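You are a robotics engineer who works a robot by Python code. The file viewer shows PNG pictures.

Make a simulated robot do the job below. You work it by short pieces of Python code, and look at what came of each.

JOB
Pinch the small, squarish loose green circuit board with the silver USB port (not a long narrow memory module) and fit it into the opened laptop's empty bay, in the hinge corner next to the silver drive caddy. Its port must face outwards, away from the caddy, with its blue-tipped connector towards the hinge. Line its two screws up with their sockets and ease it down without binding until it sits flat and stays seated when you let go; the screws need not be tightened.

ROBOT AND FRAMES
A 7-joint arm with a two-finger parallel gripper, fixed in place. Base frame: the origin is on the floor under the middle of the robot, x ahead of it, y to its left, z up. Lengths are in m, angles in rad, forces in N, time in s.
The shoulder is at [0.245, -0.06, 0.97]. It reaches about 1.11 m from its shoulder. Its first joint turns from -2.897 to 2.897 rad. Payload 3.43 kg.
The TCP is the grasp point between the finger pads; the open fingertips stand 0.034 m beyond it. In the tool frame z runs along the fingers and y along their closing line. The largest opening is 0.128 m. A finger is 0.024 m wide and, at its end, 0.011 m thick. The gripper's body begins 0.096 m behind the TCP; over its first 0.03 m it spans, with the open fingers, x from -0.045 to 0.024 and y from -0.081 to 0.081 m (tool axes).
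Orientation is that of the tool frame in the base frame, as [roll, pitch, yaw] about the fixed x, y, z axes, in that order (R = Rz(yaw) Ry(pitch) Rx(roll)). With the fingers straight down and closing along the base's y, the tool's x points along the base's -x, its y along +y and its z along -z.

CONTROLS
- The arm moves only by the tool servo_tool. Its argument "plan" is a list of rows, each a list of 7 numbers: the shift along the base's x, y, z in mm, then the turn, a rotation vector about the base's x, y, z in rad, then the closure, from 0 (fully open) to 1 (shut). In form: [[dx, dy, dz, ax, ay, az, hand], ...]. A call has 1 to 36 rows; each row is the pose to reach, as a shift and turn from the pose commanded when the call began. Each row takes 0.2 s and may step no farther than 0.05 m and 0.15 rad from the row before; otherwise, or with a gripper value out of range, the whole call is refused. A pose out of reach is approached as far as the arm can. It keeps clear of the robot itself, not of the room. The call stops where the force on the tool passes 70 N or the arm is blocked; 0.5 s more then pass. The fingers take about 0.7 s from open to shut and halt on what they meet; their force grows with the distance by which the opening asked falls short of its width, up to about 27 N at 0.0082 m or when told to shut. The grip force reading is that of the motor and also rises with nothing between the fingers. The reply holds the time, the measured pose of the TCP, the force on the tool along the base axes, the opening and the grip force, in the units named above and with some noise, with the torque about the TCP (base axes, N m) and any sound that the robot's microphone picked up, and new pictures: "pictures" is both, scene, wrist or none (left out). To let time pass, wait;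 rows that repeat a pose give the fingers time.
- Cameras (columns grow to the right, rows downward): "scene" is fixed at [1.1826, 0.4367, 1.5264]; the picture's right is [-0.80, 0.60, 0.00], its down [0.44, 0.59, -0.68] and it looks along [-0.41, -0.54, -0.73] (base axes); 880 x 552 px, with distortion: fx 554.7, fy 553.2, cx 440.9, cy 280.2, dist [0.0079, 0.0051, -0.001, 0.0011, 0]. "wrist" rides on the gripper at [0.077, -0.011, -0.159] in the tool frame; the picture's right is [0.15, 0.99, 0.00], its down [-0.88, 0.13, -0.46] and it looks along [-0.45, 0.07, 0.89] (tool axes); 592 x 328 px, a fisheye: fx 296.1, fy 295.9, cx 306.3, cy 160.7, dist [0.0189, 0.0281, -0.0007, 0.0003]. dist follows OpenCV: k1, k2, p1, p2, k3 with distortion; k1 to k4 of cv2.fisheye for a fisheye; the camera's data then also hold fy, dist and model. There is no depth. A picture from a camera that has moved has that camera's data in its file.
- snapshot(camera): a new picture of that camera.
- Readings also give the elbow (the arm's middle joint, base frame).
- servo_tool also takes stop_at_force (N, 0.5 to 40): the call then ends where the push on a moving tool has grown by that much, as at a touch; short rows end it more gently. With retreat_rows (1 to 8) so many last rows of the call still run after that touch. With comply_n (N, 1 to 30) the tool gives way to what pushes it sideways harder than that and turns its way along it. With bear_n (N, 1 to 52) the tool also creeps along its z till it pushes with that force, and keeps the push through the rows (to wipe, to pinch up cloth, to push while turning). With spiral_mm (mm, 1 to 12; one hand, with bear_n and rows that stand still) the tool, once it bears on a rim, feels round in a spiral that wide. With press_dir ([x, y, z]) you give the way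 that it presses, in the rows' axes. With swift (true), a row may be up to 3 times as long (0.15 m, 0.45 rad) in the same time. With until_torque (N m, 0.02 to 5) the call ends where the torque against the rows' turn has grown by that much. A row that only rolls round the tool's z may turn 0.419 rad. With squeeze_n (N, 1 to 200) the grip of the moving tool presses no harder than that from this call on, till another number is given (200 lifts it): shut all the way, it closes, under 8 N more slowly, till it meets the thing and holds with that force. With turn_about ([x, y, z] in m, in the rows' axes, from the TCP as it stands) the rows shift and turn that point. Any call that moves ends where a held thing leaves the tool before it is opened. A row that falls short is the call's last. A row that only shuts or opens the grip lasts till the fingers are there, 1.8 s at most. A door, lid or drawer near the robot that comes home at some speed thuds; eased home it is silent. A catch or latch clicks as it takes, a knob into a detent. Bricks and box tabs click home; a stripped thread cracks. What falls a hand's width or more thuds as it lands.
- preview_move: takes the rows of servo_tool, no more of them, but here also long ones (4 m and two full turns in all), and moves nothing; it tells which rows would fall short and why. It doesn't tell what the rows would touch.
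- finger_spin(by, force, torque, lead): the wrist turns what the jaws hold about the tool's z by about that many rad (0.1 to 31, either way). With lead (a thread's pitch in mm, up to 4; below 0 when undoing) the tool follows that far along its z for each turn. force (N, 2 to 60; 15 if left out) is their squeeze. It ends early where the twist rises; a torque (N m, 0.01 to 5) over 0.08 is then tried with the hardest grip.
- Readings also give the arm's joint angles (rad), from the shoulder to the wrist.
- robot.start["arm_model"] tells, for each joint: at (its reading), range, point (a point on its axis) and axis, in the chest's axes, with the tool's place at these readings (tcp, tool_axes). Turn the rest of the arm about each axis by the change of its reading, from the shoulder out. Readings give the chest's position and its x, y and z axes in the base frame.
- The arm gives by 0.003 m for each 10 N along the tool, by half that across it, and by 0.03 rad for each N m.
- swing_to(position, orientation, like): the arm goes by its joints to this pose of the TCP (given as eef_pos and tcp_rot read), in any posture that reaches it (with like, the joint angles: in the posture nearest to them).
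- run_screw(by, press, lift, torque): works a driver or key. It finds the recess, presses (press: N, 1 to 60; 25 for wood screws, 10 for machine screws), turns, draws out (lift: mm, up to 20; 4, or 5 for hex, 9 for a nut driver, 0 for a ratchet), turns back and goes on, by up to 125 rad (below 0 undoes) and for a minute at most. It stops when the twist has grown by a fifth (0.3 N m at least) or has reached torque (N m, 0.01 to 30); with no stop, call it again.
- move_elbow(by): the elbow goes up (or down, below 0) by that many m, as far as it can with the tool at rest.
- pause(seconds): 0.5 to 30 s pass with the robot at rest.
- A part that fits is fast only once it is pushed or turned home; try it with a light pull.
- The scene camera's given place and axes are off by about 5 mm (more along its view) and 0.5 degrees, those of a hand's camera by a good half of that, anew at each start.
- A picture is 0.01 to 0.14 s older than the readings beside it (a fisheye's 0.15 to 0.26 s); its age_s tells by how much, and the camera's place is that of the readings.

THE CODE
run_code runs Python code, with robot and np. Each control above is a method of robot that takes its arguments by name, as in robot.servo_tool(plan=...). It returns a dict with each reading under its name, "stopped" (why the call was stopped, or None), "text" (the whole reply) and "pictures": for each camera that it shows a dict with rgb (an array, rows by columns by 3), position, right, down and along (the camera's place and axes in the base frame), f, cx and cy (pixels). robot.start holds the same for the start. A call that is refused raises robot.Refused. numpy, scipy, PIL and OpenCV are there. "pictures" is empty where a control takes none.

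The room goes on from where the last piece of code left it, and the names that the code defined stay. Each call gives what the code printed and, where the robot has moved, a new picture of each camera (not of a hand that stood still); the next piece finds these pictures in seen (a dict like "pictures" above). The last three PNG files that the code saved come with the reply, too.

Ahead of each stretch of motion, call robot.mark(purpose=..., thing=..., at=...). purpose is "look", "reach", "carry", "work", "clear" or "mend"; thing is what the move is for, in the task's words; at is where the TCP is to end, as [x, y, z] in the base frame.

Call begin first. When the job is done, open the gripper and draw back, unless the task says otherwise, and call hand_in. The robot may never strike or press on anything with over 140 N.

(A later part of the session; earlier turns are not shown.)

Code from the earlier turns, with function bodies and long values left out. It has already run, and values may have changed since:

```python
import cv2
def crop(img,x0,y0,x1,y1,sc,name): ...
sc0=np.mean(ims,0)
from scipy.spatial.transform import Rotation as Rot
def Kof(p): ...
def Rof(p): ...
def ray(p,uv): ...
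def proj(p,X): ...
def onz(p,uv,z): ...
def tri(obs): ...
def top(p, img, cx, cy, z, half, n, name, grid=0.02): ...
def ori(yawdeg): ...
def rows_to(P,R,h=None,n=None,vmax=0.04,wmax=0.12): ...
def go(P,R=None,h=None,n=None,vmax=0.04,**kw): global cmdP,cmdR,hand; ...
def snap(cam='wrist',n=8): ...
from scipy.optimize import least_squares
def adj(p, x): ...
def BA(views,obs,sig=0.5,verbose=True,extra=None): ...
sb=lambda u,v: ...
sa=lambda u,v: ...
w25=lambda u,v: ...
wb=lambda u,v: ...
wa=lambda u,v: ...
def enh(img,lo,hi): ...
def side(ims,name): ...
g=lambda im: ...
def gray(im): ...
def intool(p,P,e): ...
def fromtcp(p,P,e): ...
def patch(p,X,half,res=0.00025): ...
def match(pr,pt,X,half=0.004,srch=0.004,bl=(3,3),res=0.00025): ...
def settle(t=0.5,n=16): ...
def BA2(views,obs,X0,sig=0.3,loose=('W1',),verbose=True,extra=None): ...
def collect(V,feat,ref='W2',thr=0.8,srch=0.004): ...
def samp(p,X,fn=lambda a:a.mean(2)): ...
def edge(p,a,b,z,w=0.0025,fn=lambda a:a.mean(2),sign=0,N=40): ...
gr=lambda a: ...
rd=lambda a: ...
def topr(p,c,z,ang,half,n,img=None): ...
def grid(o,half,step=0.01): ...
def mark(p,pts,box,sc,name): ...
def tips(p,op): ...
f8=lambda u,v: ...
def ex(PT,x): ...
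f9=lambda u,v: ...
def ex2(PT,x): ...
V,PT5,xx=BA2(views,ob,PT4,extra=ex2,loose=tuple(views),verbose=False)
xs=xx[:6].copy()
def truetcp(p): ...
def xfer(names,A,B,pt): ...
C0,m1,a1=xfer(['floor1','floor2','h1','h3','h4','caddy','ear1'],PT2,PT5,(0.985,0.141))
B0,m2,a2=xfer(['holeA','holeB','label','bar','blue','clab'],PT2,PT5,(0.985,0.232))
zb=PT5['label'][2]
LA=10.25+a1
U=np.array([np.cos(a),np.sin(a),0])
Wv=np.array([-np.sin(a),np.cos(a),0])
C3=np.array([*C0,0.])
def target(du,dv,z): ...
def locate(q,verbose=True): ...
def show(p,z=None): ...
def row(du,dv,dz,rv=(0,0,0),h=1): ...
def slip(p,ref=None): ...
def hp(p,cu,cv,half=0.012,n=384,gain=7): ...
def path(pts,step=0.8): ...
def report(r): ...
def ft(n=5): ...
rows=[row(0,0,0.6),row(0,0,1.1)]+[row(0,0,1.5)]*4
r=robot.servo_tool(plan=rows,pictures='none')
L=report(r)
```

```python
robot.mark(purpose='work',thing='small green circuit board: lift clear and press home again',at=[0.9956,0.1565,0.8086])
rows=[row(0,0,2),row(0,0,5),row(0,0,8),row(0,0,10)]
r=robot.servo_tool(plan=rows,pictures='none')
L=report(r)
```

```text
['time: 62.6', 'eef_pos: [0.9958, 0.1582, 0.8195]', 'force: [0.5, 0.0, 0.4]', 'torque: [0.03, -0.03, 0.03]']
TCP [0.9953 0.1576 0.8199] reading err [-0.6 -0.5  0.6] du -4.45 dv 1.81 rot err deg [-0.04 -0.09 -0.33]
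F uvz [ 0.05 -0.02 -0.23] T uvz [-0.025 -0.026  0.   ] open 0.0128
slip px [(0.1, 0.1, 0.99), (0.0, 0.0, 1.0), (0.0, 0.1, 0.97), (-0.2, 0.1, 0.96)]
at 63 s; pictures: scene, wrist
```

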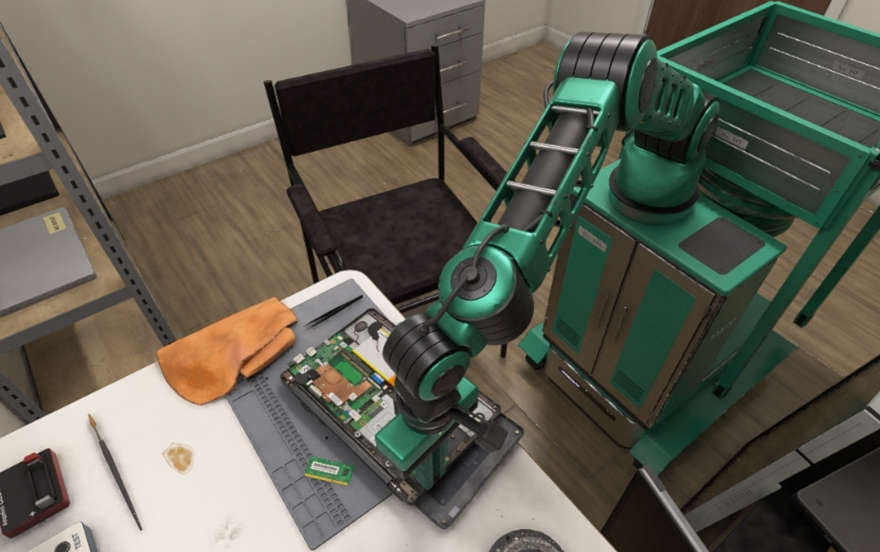

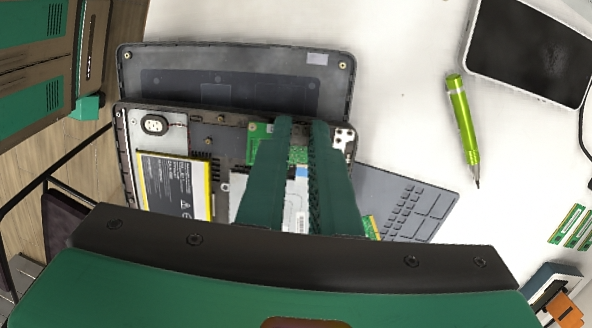

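```python
r=robot.servo_tool(plan=[row(0.1,-0.4,-2),row(0.15,-0.7,-5),row(0.15,-0.7,-7)],pictures='none')
L=report(r)
cu,cv=-4.3-L['du'],0.7-L['dv']; print(cu,cv)
if abs(cu)<1.5 and abs(cv)<1.5:
    rows=[row(cu*min(1,i/2),cv*min(1,i/2),-0.6*i) for i in range(1,20)]
    r=robot.servo_tool(plan=rows,stop_at_force=5,pictures='none')
    L=report(r)
```

```text
['time: 64.0', 'eef_pos: [0.9968, 0.1562, 0.8108]', 'force: [-1.0, 0.4, -0.5]', 'torque: [-0.01, 0.04, -0.02]']
TCP [0.996  0.1558 0.8121] reading err [-0.8 -0.6  1. ] du -4.16 dv -0.07 rot err deg [-0.06 -0.07 -0.32]
F uvz [-0.06 -0.24  0.04] T uvz [-0.002 -0.01   0.02 ] open 0.0128
slip px [(0.0, 0.1, 0.99), (0.0, 0.0, 1.0), (0.0, 0.1, 0.96), (-0.1, 0.1, 0.96)]
-0.14322343423802408 0.774489332784303
['time: 67.4', 'eef_pos: [0.9966, 0.1542, 0.8087]', 'force: [-0.6, -0.5, 0.3]', 'torque: [0.02, -0.03, 0.01]', 'heard: snap', "stopped in row 12: the force on the tool changed by as much as was asked; the commanded pose now lies on the row's line, as far along as the tool got"]
TCP [0.9957 0.1564 0.8087] reading err [-0.9  2.2  0. ] du -4.24 dv 0.61 rot err deg [ 0.04 -0.13 -0.34]
F uvz [-0.14 -0.01  0.97] T uvz [-0.013 -0.018  0.   ] open 0.0128
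slip px [(0.0, 0.1, 0.99), (0.0, 0.0, 1.0), (0.0, 0.1, 0.96), (-0.2, 0.1, 0.96)]
at 68 s; pictures: scene, wrist
```

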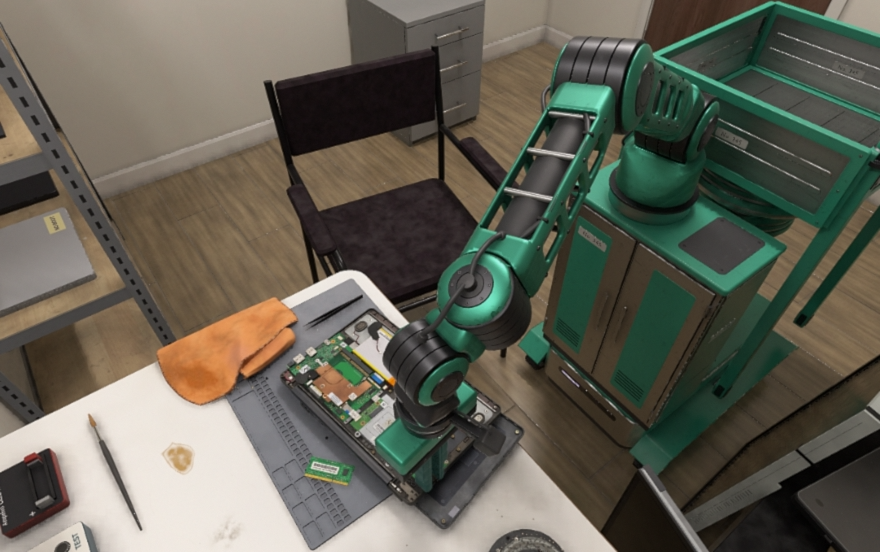

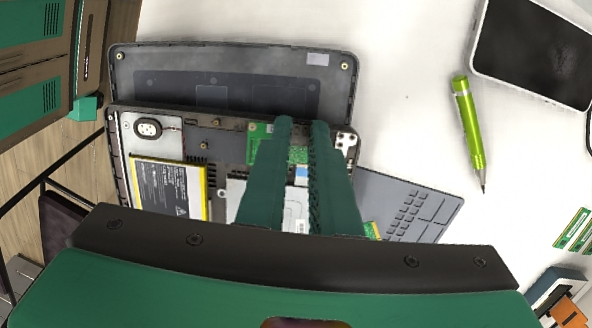

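```python
robot.mark(purpose='work',thing='small green circuit board: press home',at=[0.9957,0.1564,0.8086])
r=robot.servo_tool(plan=[row(0,0,0)]*7,bear_n=13,pictures='none')
L=report(r)
```

```text
['time: 69.5', 'eef_pos: [0.9969, 0.1543, 0.8085]', 'force: [-4.4, -0.4, 15.5]', 'mean force: [-2.03, -0.58, 11.28]', 'torque: [-0.12, 0.13, -0.02]']
TCP [0.9958 0.1565 0.8088] reading err [-1.2  2.2  0.2] du -4.11 dv 0.62 rot err deg [ 0.02 -0.19 -0.38]
F uvz [-2.75 -1.04 14.67] T uvz [-0.04   0.119 -0.05 ] open 0.0128
slip px [(0.0, 0.0, 0.99), (0.0, 0.0, 1.0), (0.0, 0.1, 0.96), (-0.2, 0.2, 0.96)]
at 70 s; pictures: scene, wrist
```

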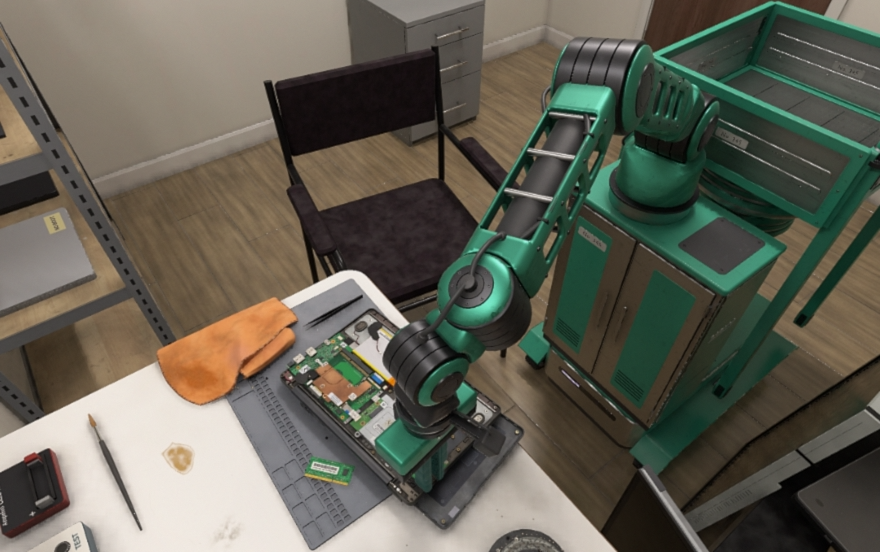

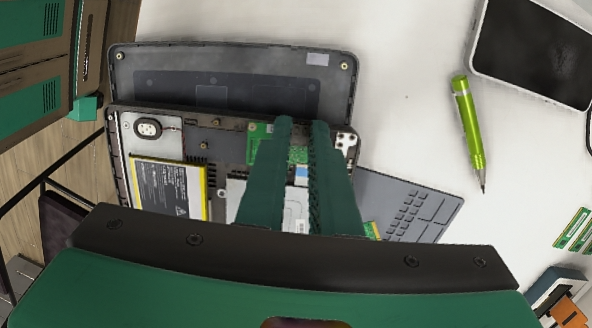

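```python
robot.mark(purpose='clear',thing='small green circuit board',at=[0.99,0.16,0.90])
r=robot.servo_tool(plan=[row(0,0,1.5),row(0,0,3),row(0,0,4.2)]+[row(0,0,4.8)]*3,pictures='none')
L=report(r)
```

```text
['time: 71.3', 'eef_pos: [0.9957, 0.1564, 0.8083]', 'force: [-2.1, -0.3, 3.9]', 'mean force: [-1.72, -0.21, 4.5]', 'torque: [-0.04, -0.01, -0.02]']
TCP [0.9958 0.1565 0.809 ] reading err [0.1 0.1 0.7] du -4.08 dv 0.63 rot err deg [ 0.07 -0.25 -0.37]
F uvz [-1.53 -0.36  4.93] T uvz [-0.001  0.051 -0.04 ] open 0.0128
slip px [(0.0, 0.0, 0.99), (0.0, 0.0, 1.0), (0.0, 0.1, 0.95), (-0.3, 0.2, 0.96)]
at 72 s; pictures: scene, wrist
```

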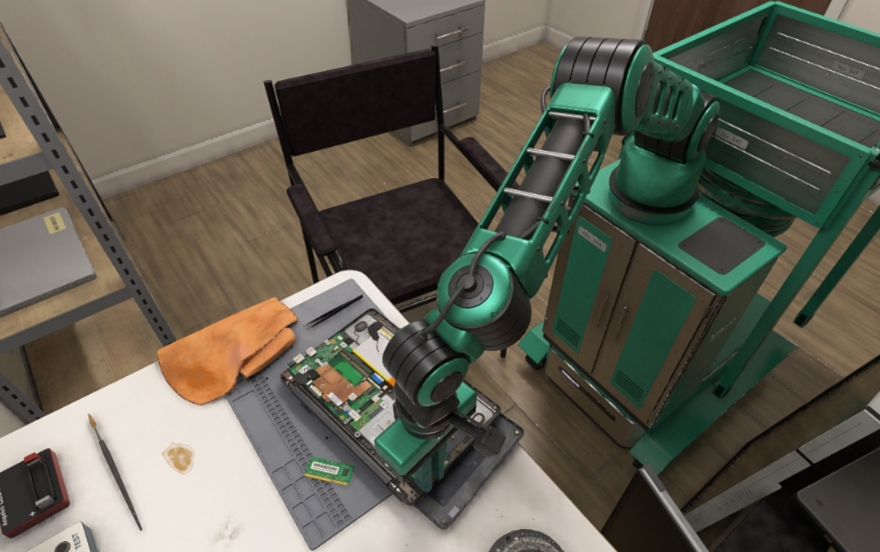

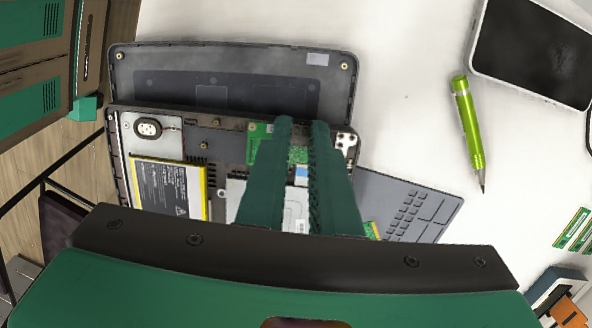

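```python
rows=[row(-0.1,0,0.8),row(-0.15,0,1.4),row(-0.15,0,1.4,h=0.84),row(-0.15,0,1.4,h=0.84)]
r=robot.servo_tool(plan=rows,pictures='none'); print(r['text'])
q=snap(n=10); crop(enh(q['rgb'],0,200),220,95,380,200,8,'a.png')
```

```text
time: 73.1
eef_pos: [0.9961, 0.155, 0.8086]
tcp_rot: [3.14, 0.001, 1.745]
force: [-0.1, -0.7, 0.9]
mean force: [-0.06, -0.57, 1.03]
torque: [-0.04, 0.0, 0.01]
opening: 0.0205
grasp_force: 0.0
joint angles: [-0.222, 0.934, 0.22, 1.091, 0.394, 1.084, 1.395]
elbow: [0.624, 0.0371, 1.2085]
joints allow a turn about the tool's z of: [2.443, -5.934]
chest position: [0.2571, -0.0009, 0.9654]
chest axes: [[0.9999, 0.0, -0.0138], [0.0, 1.0, 0.0], [0.0138, 0.0, 0.9999]]
at 73 s; pictures: scene, wrist, a.png
```

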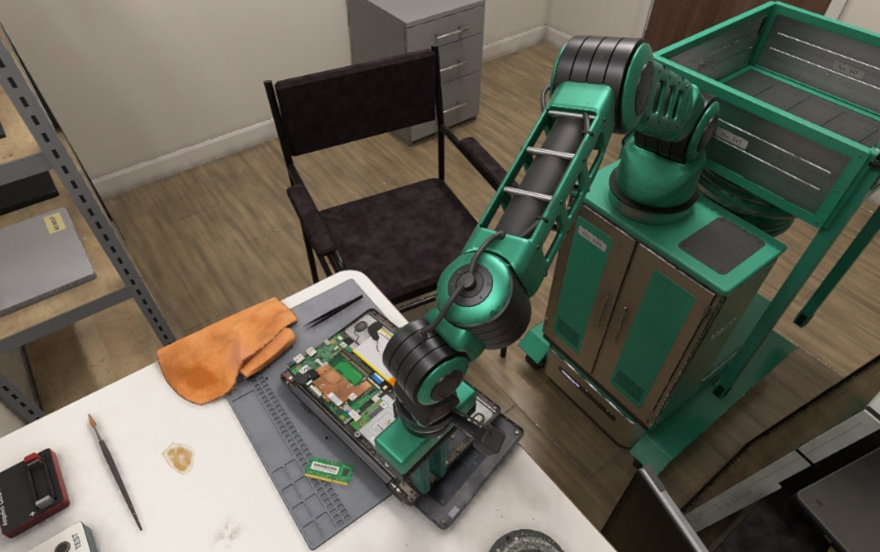

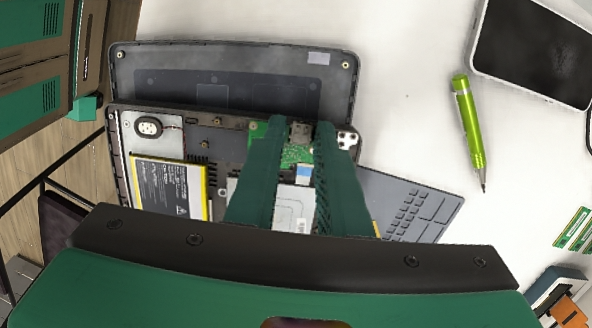

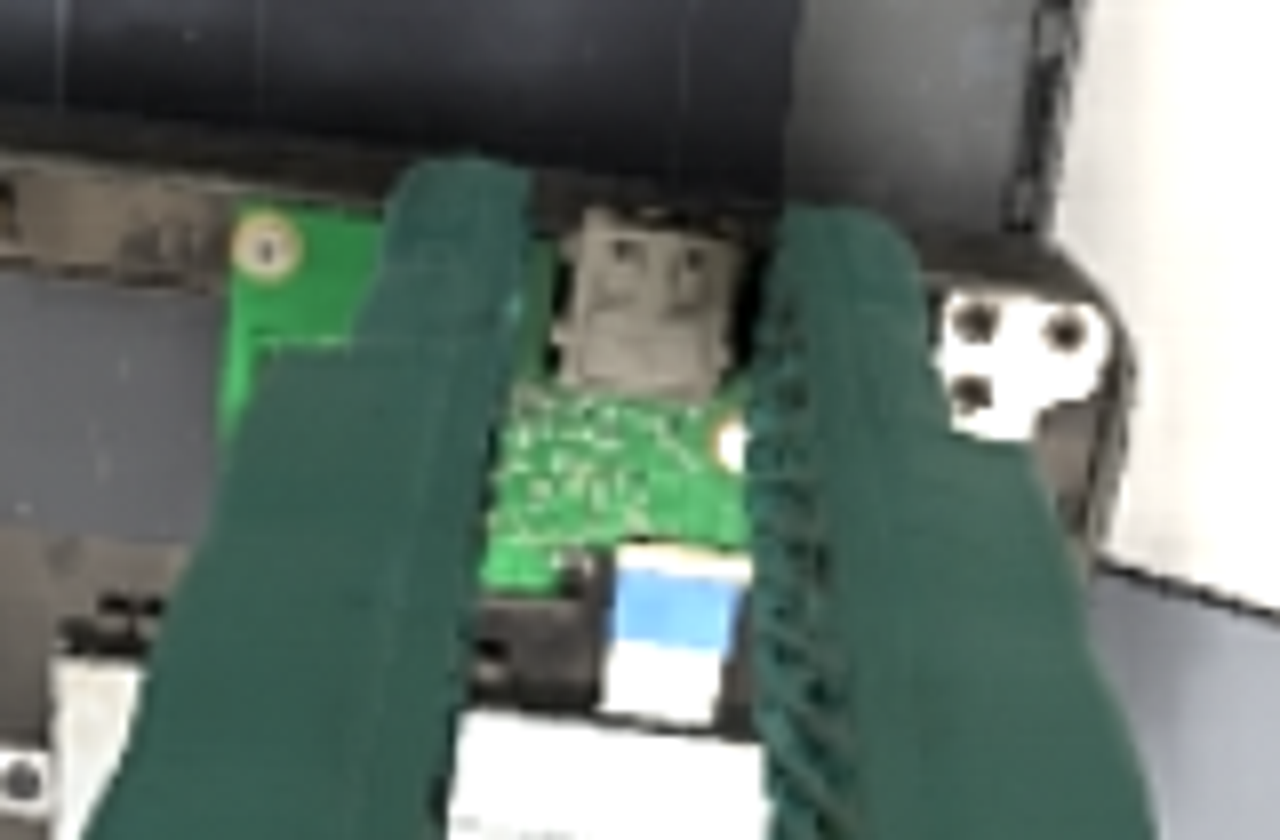

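```python
robot.mark(purpose='clear',thing='small green circuit board',at=[0.946,0.14,0.928])
rows=[[0,0,3,0,0,0,.84],[0,0,10,0,0,0,.84],[-2,0,24,0,0,0,.75],[-10,-3,45,0,0,0,.55],[-22,-7,70,0,0,0,.3],[-35,-11,95,0,0,0,.1],[-46,-14,112,0,0,0,0],[-50,-15,120,0,0,0,0]]
r=robot.servo_tool(plan=rows,pictures='none'); print(r['text'])
E=locate(settle(1.0),False); SE=adj(snap('scene'),xs)
side([grid(topr(p,C0,0.7735,LA,0.055,880),0.055) for p in(E,SE)],'a.png')
for n,(u,v,h) in dict(A=(-20.2,13.2,.003),B=(24.4,0.4,.003),label=(-4.7,14,.005),bar=(-16,-3,.006),blue=(20,-19,.004),port=(14,13,.006)).items():
    X=C3+U*(u-4.2)/1000+Wv*(v+0.7)/1000+[0,0,0.7735+(0.004 if n=='port' else 0)]
    uv,sc_,d=match(E,SE,X,h,0.003,(4,1))
    if uv is not None: print(n,round(float(sc_),2),tri([(E,proj(E,X)[0]),(SE,uv)])[0])
X=PT5['h1']; uv,sc_,d=match(E,SE,X,0.003,0.003,(4,1)); print('hinge',tri([(E,proj(E,X)[0]),(SE,uv)])[0])
print('laptop shift px',cv2.phaseCorrelate(gray(sc0)[335:399,285:349].copy(),gray(SE['rgb'])[335:399,285:349].copy()))
```

```text
time: 75.1
eef_pos: [0.9442, 0.1409, 0.9276]
tcp_rot: [3.138, 0.003, 1.749]
force: [-0.6, 0.9, 0.2]
torque: [0.01, 0.02, 0.02]
opening: 0.1282
grasp_force: 0.0
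joint angles: [-0.201, 0.703, 0.241, 1.229, 0.429, 1.175, 1.377]
elbow: [0.5602, 0.014, 1.2901]
joints allow a turn about the tool's z of: [2.443, -5.76]
chest position: [0.2571, -0.0009, 0.9654]
chest axes: [[0.9999, 0.0, -0.0138], [0.0, 1.0, 0.0], [0.0138, 0.0, 0.9999]]
settled [0.9444, 0.1409, 0.9271] [3.138, 0.001, 1.747] [-0.4, 0.1, -0.8] [0.0, -0.05, -0.01] 0.1282 [ 0.0788 -0.011  -0.158 ]
TCP [0.9448 0.1409 0.9279] reading err [0.4 0.  0.8] du -56.93 dv -5.67 rot err deg [ 0.02 -0.37 -0.24]
A 0.94 [0.9628 0.15   0.7701]
B 0.81 [1.0095 0.1453 0.77  ]
label 0.97 [0.9781 0.1536 0.77  ]
bar 0.82 [0.9697 0.1349 0.7719]
blue 0.97 [1.0079 0.126  0.7727]
port 0.9 [0.997  0.1558 0.7739]
hinge [1.0248 0.1553 0.7711]
laptop shift px ((-0.033382747627278775, -0.07697238486525038), 1.0287342839874327)
at 76 s; pictures: scene, wrist, a.png
```

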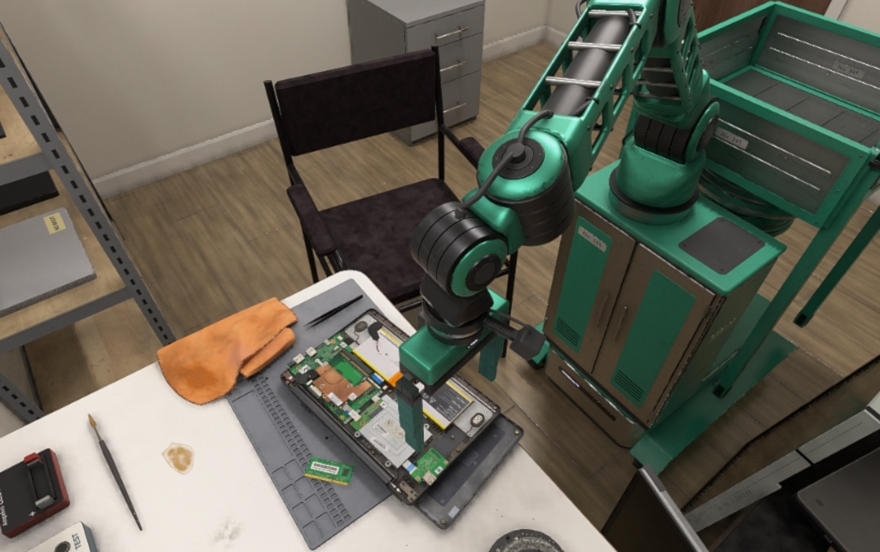

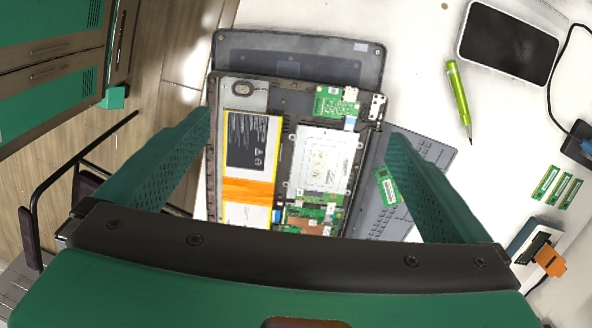

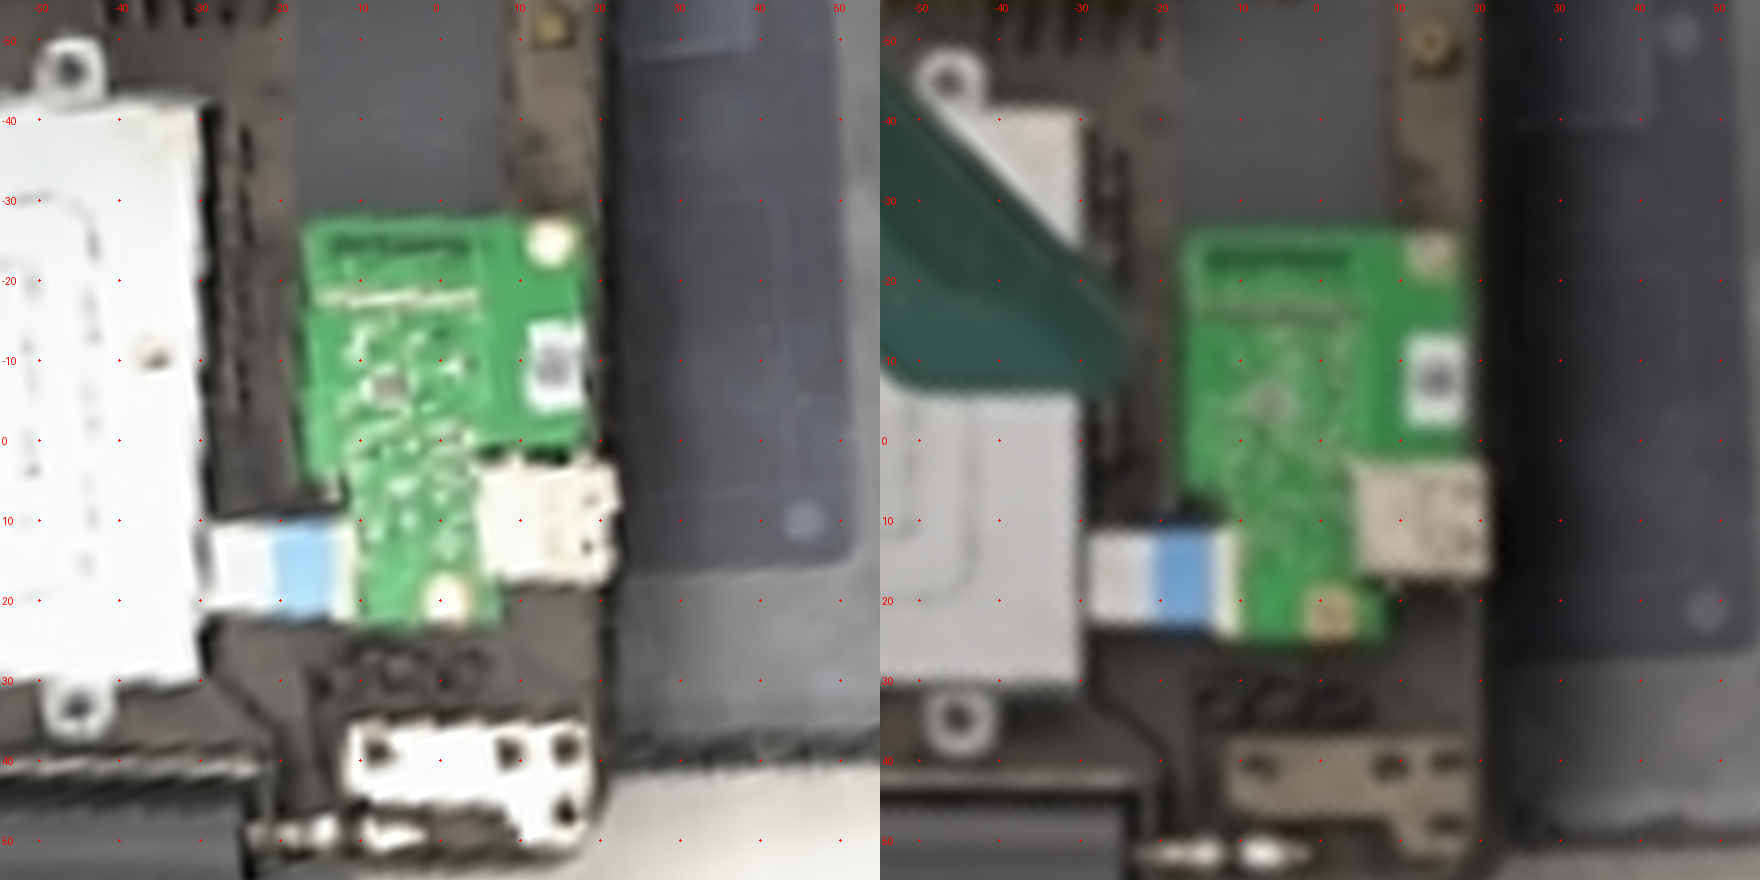

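```python
Q=locate(fromtcp(q,[0.9961,0.155,0.8086],[3.14,0.001,1.745]),False)
Bo=np.array([*B0,zb])
def pose(x): return Rot.from_euler('z',np.radians(LA)+x[5])*Rot.from_rotvec([x[3],x[4],0]), C3+U*x[0]+Wv*x[1]+np.array([0,0,x[2]])
def inboard(p,x):
    R,t=pose(x); o=dict(p); o['position']=R.inv().apply(p['position']-t)+Bo; o['right'],o['down'],o['along']=R.inv().apply(Rof(p)); return o
x0=np.array([-.0042,.0007,.773,0,0,0])
BF={n:(PT5[n],h) for n,h in dict(holeA=.0025,holeB=.0025,label=.0035,bar=.005,blue=.003,port=.005).items()}
BF['bar2']=(Bo+[-.016,-.011,-.0005],.005); BF['chip']=(Bo+[-.002,-.007,0],.005); BF['lab2']=(Bo+[-.009,.011,0],.004); BF['lab3']=(Bo+[0,.011,0],.0035)
O=[]
for nm,p,ref,bl in[('E',E,V['W2'],(4,2.5)),('SE',SE,V['S0'],(1.5,1.5)),('Q',Q,V['W6'],(2.5,2.5))]:
    for n,(X,h) in BF.items():
        if nm=='Q' and n not in('holeA','blue','port'): continue
        uv,sc_,d=match(ref,inboard(p,x0),X,h,0.002,bl)
        if sc_>0.8: O.append((nm,n,p,X,uv)); print(nm,n,round(float(sc_),2),np.round(d[:2]*1000,2))
o=least_squares(lambda x:np.concatenate([(proj(inboard(p,x),X)[0]-uv)/0.2 for _,_,p,X,uv in O]),x0,x_scale=[1e-3]*3+[1e-2]*3,loss='soft_l1')
sd=np.sqrt(np.diag(np.linalg.inv(o.jac.T@o.jac)))
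print(o.x[:3]*1000,np.degrees(o.x[3:]),'+-',sd[:3]*1000,np.degrees(sd[3:]))
crop(SE['rgb'],370,430,480,520,10,'a.png')
```

```text
TCP [0.9953 0.1555 0.8092] reading err [-0.8  0.5  0.6] du -4.70 dv -0.22 rot err deg [ 0.08 -0.27 -0.33]
E holeB 0.99 [-0.55 -0.41]
E label 0.98 [-0.35 -0.37]
E blue 0.98 [-0.39  0.3 ]
E bar2 0.91 [-0.09 -0.15]
E lab2 0.99 [-0.33 -0.12]
E lab3 0.99 [-0.13 -0.43]
SE holeB 0.99 [ 0.91 -0.51]
SE label 0.98 [ 0.96 -0.62]
SE bar 0.92 [ 0.81 -0.8 ]
SE blue 0.98 [0.76 0.23]
SE port 0.92 [ 0.84 -0.87]
SE bar2 0.96 [ 0.76 -0.12]
SE chip 0.8 [0.53 0.23]
SE lab2 1.0 [ 0.94 -0.52]
SE lab3 1.0 [ 1.   -0.63]
Q blue 0.99 [ 0.09 -0.17]
Q port 0.86 [-0.03 -0.79]
[ -4.0896  -0.346  770.8209] [ 1.4154 -0.6168 -0.0111] +- [0.0723 0.1539 0.3428] [0.8789 0.8524 0.224 ]
at 76 s; pictures: a.png
```

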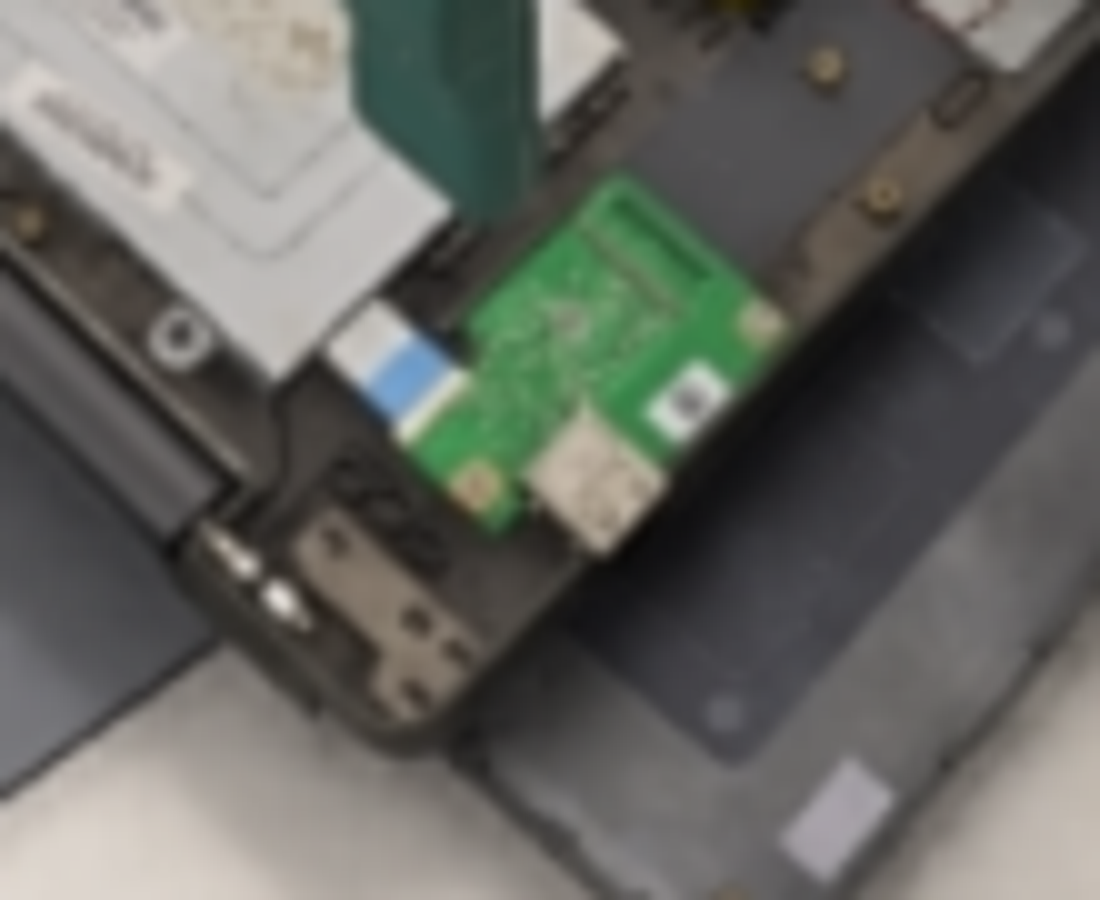

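Request:
hand_in()

```text
Handed in.
```

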